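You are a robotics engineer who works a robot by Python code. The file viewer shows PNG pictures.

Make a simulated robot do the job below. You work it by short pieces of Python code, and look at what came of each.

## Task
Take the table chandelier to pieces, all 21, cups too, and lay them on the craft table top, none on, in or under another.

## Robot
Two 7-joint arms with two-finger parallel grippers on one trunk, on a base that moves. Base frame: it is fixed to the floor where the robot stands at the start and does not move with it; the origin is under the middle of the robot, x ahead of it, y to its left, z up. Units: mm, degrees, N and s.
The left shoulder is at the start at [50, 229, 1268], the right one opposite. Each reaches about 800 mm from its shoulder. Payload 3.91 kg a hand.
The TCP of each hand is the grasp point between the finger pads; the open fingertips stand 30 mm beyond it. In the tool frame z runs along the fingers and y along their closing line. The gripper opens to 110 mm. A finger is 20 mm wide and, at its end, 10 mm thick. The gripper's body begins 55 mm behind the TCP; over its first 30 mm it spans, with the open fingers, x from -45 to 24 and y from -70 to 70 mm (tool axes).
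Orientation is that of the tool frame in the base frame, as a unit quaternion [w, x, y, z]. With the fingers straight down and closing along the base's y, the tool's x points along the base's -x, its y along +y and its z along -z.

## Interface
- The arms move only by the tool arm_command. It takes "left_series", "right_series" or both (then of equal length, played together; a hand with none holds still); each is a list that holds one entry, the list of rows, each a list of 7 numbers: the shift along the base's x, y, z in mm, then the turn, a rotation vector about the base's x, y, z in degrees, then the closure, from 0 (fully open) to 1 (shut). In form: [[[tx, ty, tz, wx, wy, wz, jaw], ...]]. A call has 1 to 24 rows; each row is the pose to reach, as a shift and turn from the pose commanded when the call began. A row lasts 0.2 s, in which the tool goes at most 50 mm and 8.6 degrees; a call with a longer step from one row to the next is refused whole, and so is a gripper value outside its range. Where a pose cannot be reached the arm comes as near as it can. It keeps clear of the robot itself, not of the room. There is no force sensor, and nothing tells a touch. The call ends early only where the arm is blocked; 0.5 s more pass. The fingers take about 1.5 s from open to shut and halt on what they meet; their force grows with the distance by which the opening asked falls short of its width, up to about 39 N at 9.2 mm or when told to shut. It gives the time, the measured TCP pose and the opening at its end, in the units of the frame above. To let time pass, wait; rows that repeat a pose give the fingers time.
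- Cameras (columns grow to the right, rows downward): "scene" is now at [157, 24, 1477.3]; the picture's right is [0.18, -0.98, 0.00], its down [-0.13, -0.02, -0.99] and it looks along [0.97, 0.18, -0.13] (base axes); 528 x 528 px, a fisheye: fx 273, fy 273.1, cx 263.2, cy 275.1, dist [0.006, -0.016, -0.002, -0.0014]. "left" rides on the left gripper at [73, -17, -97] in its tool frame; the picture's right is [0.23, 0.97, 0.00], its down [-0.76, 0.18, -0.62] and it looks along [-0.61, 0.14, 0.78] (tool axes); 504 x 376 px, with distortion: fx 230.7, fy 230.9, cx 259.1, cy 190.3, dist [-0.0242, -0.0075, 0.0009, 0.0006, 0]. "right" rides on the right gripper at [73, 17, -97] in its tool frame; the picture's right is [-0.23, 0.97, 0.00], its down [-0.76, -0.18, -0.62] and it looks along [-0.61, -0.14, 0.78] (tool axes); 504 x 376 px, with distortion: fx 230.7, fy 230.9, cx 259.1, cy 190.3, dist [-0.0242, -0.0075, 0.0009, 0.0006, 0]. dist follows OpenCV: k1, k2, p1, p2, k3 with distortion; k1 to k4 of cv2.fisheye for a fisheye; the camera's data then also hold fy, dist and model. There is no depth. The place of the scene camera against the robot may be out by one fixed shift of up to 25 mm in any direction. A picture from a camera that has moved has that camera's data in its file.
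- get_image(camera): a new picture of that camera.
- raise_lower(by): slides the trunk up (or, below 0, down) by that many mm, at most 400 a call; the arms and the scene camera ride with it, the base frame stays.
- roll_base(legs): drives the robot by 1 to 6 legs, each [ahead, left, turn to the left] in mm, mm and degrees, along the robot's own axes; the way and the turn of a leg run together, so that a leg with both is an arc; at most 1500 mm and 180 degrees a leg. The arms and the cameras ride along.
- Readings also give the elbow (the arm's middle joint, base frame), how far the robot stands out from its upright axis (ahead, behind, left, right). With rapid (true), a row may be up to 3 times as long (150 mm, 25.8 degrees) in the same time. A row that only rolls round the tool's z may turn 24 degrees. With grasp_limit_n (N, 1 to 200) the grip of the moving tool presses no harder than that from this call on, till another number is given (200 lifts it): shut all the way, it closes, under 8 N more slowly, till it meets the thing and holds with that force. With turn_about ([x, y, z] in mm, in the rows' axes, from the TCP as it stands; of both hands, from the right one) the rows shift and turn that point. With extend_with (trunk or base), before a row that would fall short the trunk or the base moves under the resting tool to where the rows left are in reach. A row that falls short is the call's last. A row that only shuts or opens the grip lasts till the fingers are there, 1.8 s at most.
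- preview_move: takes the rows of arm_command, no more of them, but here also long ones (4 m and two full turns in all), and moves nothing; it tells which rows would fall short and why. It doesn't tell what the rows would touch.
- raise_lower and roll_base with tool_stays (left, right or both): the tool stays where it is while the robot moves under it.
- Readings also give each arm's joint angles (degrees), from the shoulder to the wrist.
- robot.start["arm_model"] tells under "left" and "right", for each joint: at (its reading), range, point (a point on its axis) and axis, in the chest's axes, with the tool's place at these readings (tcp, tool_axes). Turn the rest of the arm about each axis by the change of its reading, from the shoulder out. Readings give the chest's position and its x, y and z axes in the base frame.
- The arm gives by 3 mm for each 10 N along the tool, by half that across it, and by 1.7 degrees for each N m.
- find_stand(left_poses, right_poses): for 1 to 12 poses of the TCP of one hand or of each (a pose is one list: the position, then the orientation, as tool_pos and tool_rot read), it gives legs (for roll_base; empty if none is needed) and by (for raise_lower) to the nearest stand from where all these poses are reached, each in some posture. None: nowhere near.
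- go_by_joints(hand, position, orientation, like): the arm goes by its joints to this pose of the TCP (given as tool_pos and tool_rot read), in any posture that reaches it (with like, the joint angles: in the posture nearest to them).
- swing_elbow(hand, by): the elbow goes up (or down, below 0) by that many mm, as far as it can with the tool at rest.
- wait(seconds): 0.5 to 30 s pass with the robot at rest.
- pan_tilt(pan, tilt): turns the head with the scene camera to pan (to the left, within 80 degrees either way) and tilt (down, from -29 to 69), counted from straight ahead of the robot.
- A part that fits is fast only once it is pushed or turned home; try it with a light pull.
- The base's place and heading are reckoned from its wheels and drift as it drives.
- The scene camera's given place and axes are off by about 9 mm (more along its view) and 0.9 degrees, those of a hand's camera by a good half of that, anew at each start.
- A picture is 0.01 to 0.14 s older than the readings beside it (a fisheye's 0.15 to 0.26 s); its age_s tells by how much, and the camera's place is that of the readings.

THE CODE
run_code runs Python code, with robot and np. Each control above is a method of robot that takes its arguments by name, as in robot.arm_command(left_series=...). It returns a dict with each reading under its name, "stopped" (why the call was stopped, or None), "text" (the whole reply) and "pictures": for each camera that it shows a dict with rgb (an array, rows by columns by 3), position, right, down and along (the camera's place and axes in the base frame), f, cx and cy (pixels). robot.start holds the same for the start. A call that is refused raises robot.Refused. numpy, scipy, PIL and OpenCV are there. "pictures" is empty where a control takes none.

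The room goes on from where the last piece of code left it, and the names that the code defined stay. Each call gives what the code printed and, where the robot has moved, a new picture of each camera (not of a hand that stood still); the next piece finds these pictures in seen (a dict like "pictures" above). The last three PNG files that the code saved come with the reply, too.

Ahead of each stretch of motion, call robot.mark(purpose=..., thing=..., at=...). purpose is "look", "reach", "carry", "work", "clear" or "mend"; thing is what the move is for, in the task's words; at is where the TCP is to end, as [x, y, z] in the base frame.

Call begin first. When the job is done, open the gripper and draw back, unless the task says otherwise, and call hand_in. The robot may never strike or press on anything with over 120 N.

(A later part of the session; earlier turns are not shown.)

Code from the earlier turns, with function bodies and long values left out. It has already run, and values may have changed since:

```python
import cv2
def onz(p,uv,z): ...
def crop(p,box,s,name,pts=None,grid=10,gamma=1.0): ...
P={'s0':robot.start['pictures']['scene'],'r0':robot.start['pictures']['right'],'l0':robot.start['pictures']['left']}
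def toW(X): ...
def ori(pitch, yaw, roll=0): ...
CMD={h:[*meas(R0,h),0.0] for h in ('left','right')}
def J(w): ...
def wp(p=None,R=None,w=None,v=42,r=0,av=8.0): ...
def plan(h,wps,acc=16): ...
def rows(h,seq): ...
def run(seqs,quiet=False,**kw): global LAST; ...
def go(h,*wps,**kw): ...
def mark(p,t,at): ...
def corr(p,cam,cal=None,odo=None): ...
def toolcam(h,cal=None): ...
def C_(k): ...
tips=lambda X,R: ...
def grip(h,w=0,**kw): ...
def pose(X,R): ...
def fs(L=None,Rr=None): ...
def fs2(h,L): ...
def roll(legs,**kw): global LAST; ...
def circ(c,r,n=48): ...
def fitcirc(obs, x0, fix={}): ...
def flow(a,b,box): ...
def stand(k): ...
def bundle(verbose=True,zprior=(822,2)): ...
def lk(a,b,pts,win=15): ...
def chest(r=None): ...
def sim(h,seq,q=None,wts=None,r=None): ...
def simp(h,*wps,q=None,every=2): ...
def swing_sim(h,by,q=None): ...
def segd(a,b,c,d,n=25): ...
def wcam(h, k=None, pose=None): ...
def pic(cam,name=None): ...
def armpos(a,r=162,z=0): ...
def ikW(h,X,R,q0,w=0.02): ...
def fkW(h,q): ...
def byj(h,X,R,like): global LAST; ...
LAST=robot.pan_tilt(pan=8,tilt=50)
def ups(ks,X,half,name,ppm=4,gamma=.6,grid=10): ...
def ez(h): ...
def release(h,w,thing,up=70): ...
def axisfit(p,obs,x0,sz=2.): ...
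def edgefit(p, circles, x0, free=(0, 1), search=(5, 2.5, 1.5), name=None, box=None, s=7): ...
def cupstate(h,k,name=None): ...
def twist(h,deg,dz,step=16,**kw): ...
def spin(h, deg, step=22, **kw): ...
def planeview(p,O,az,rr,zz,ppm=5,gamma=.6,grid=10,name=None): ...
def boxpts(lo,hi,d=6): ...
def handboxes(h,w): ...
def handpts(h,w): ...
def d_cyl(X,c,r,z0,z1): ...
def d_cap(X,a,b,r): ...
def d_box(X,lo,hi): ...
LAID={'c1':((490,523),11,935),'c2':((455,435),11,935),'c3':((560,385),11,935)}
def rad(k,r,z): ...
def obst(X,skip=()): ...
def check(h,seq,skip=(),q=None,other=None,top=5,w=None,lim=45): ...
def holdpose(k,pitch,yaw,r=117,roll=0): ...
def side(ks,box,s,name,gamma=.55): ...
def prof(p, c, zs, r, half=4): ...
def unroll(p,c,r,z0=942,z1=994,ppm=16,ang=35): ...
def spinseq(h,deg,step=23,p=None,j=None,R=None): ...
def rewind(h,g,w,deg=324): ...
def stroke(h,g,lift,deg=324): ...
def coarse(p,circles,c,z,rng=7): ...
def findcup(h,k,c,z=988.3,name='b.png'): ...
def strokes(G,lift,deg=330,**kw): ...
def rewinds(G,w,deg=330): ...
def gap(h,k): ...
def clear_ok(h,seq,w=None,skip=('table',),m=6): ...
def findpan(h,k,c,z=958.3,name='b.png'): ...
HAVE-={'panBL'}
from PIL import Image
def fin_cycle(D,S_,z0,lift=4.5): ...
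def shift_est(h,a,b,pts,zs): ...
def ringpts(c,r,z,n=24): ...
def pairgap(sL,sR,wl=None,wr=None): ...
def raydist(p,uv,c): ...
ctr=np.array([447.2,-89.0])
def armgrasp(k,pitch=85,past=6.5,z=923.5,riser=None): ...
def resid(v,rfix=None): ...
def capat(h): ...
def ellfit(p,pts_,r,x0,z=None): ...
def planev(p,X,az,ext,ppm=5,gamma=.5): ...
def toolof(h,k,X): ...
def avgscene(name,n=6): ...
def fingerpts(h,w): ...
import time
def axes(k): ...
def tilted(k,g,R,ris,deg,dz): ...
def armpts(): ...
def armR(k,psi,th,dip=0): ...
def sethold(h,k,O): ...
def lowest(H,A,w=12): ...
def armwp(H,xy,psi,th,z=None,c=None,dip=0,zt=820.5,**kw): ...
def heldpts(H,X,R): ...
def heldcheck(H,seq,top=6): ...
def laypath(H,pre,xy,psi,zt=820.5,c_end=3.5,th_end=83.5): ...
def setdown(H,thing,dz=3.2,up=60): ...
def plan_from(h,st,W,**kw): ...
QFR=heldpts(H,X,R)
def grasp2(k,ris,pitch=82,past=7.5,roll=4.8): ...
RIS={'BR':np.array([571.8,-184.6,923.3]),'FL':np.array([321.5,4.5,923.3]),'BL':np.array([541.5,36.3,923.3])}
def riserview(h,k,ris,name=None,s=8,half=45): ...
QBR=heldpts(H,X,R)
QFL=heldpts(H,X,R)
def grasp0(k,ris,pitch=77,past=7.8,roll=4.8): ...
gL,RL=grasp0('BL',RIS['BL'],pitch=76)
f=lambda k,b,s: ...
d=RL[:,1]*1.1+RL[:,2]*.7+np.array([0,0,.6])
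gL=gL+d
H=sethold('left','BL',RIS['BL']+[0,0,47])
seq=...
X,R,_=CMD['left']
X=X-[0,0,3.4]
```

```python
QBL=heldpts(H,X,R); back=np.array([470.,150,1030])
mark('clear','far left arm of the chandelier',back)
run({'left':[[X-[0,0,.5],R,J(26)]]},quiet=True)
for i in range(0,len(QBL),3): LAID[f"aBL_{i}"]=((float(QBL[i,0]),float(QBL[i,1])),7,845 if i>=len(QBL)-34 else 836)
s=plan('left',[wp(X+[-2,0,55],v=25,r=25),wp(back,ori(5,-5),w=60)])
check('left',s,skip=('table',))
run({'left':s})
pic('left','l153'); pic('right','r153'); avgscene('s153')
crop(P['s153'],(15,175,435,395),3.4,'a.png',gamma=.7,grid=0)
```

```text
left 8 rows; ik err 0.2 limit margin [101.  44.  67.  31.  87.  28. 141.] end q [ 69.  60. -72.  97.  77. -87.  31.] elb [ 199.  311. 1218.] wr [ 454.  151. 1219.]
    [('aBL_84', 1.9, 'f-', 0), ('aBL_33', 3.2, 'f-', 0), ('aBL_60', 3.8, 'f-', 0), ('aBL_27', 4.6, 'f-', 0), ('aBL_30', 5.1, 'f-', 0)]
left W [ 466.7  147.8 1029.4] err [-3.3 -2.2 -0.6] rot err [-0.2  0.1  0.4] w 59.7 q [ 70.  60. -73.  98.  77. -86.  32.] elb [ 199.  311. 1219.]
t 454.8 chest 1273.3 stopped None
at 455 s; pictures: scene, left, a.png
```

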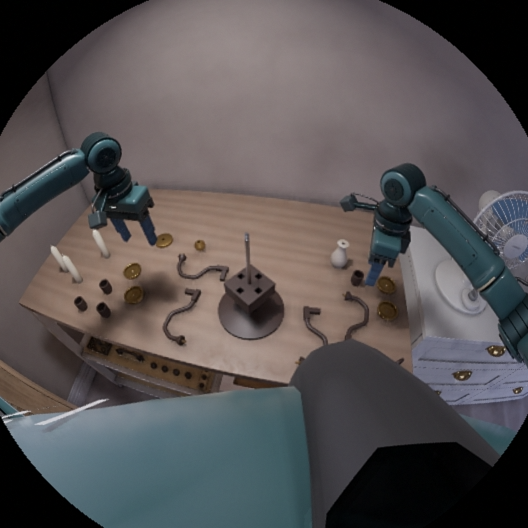

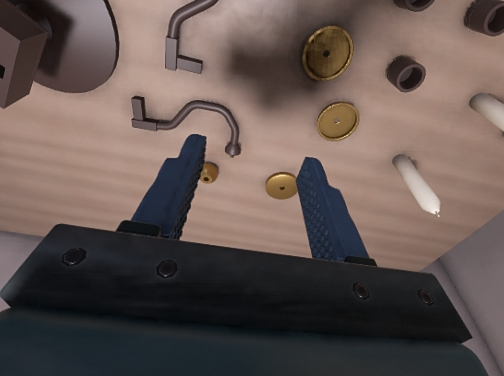

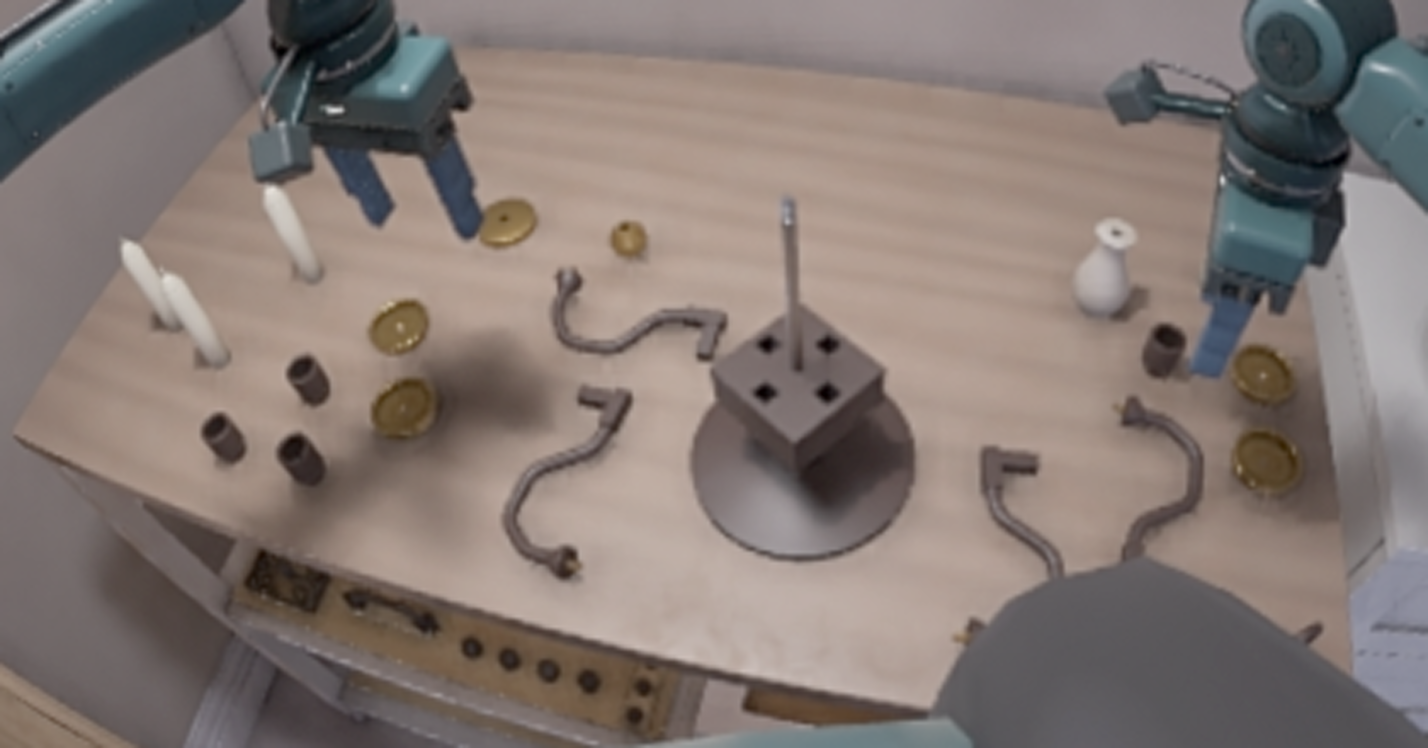

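```python
time.sleep(1.0)
pic('right','r154'); pic('left','l154'); avgscene('s154')
g_=lambda k:cv2.resize((255*(P[k]['rgb'][:260]/255.)**.65).astype(np.uint8),None,fx=2.4,fy=2.4,interpolation=cv2.INTER_CUBIC)
Image.fromarray(np.vstack([g_('r154'),g_('l154')])).save('a.png')
parts={k:(np.array([v[0]]),v[1]) for k,v in LAID.items() if not k.startswith('a')}
for n_,Q in (('armFR',QFR),('armBR',QBR),('armFL',QFL),('armBL',QBL)): parts[n_]=(Q[:,:2],5)
parts['foot']=(np.array([ctr]),80)
ks=list(parts); G=[]
for i,a_ in enumerate(ks):
    for b_ in ks[i+1:]:
        G.append((round(float(np.linalg.norm(parts[a_][0][:,None]-parts[b_][0][None],axis=2).min()-parts[a_][1]-parts[b_][1]),0),a_,b_))
print(len(ks),sorted(G)[:8]); print(LAST['left_width'],LAST['right_width'])
```

```text
21 [(23.0, 'armBL', 'foot'), (23.0, 'panFR_', 'panBR_'), (24.0, 'panBR_', 'armBR'), (27.0, 'armFR', 'armBR'), (28.0, 'panFL_', 'panBL_'), (29.0, 'ball_', 'armBL'), (29.0, 'cupBR_', 'armBR'), (30.0, 'armFL', 'armBL')]
59.7 49.7
at 455 s; pictures: a.png
```

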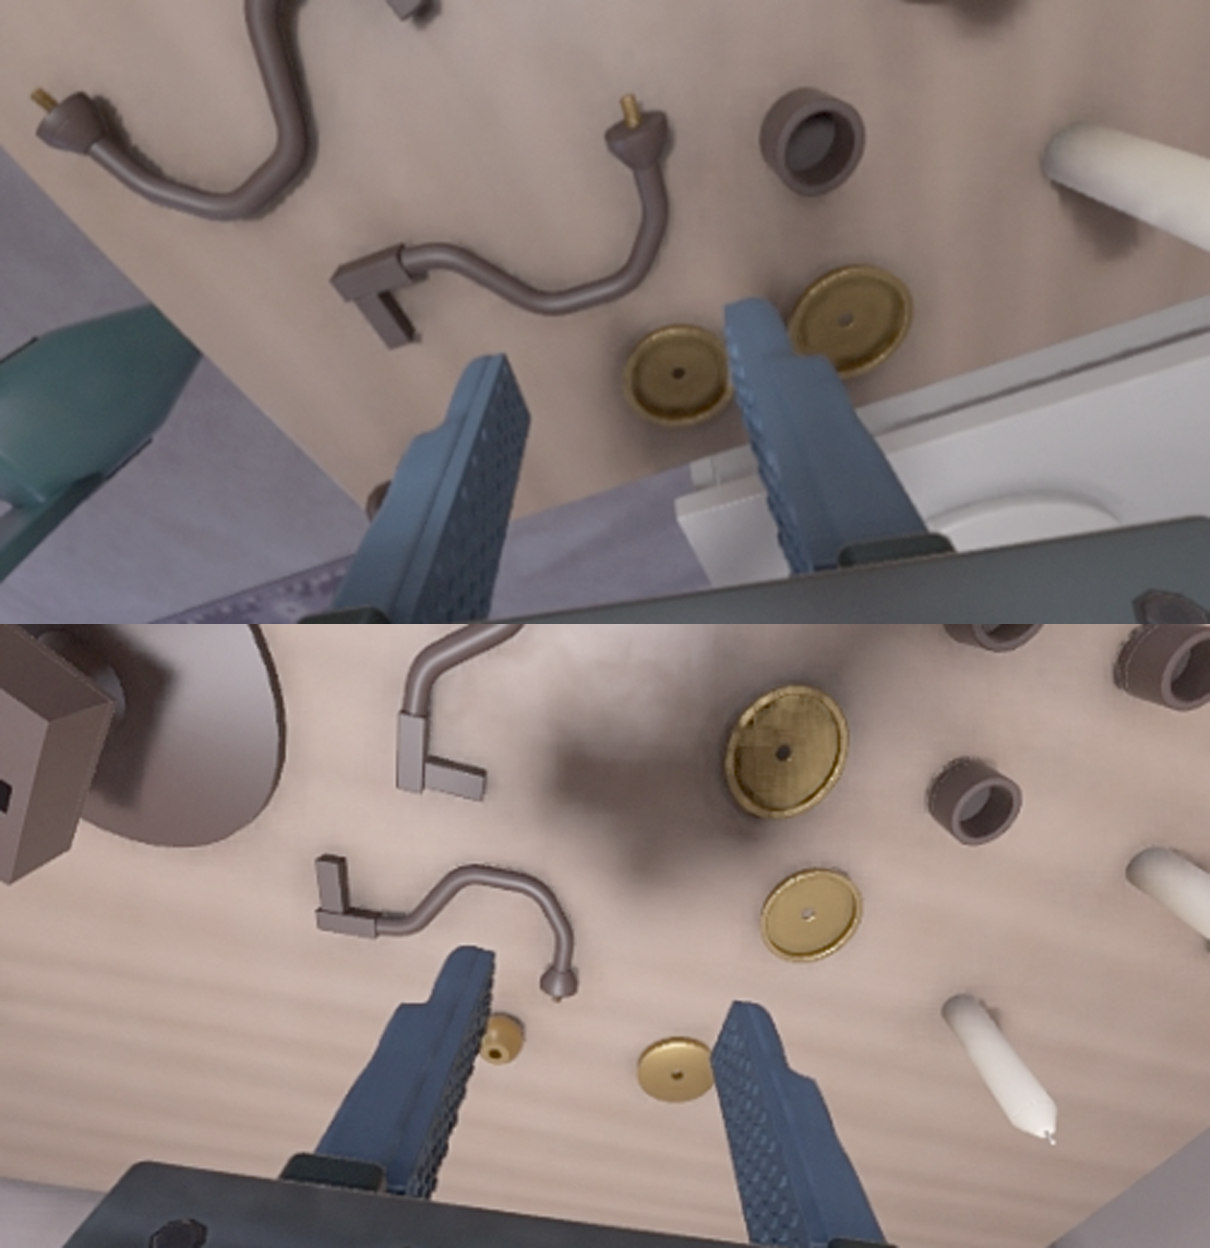

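Request:
hand_in()

```text
Handed in.
```

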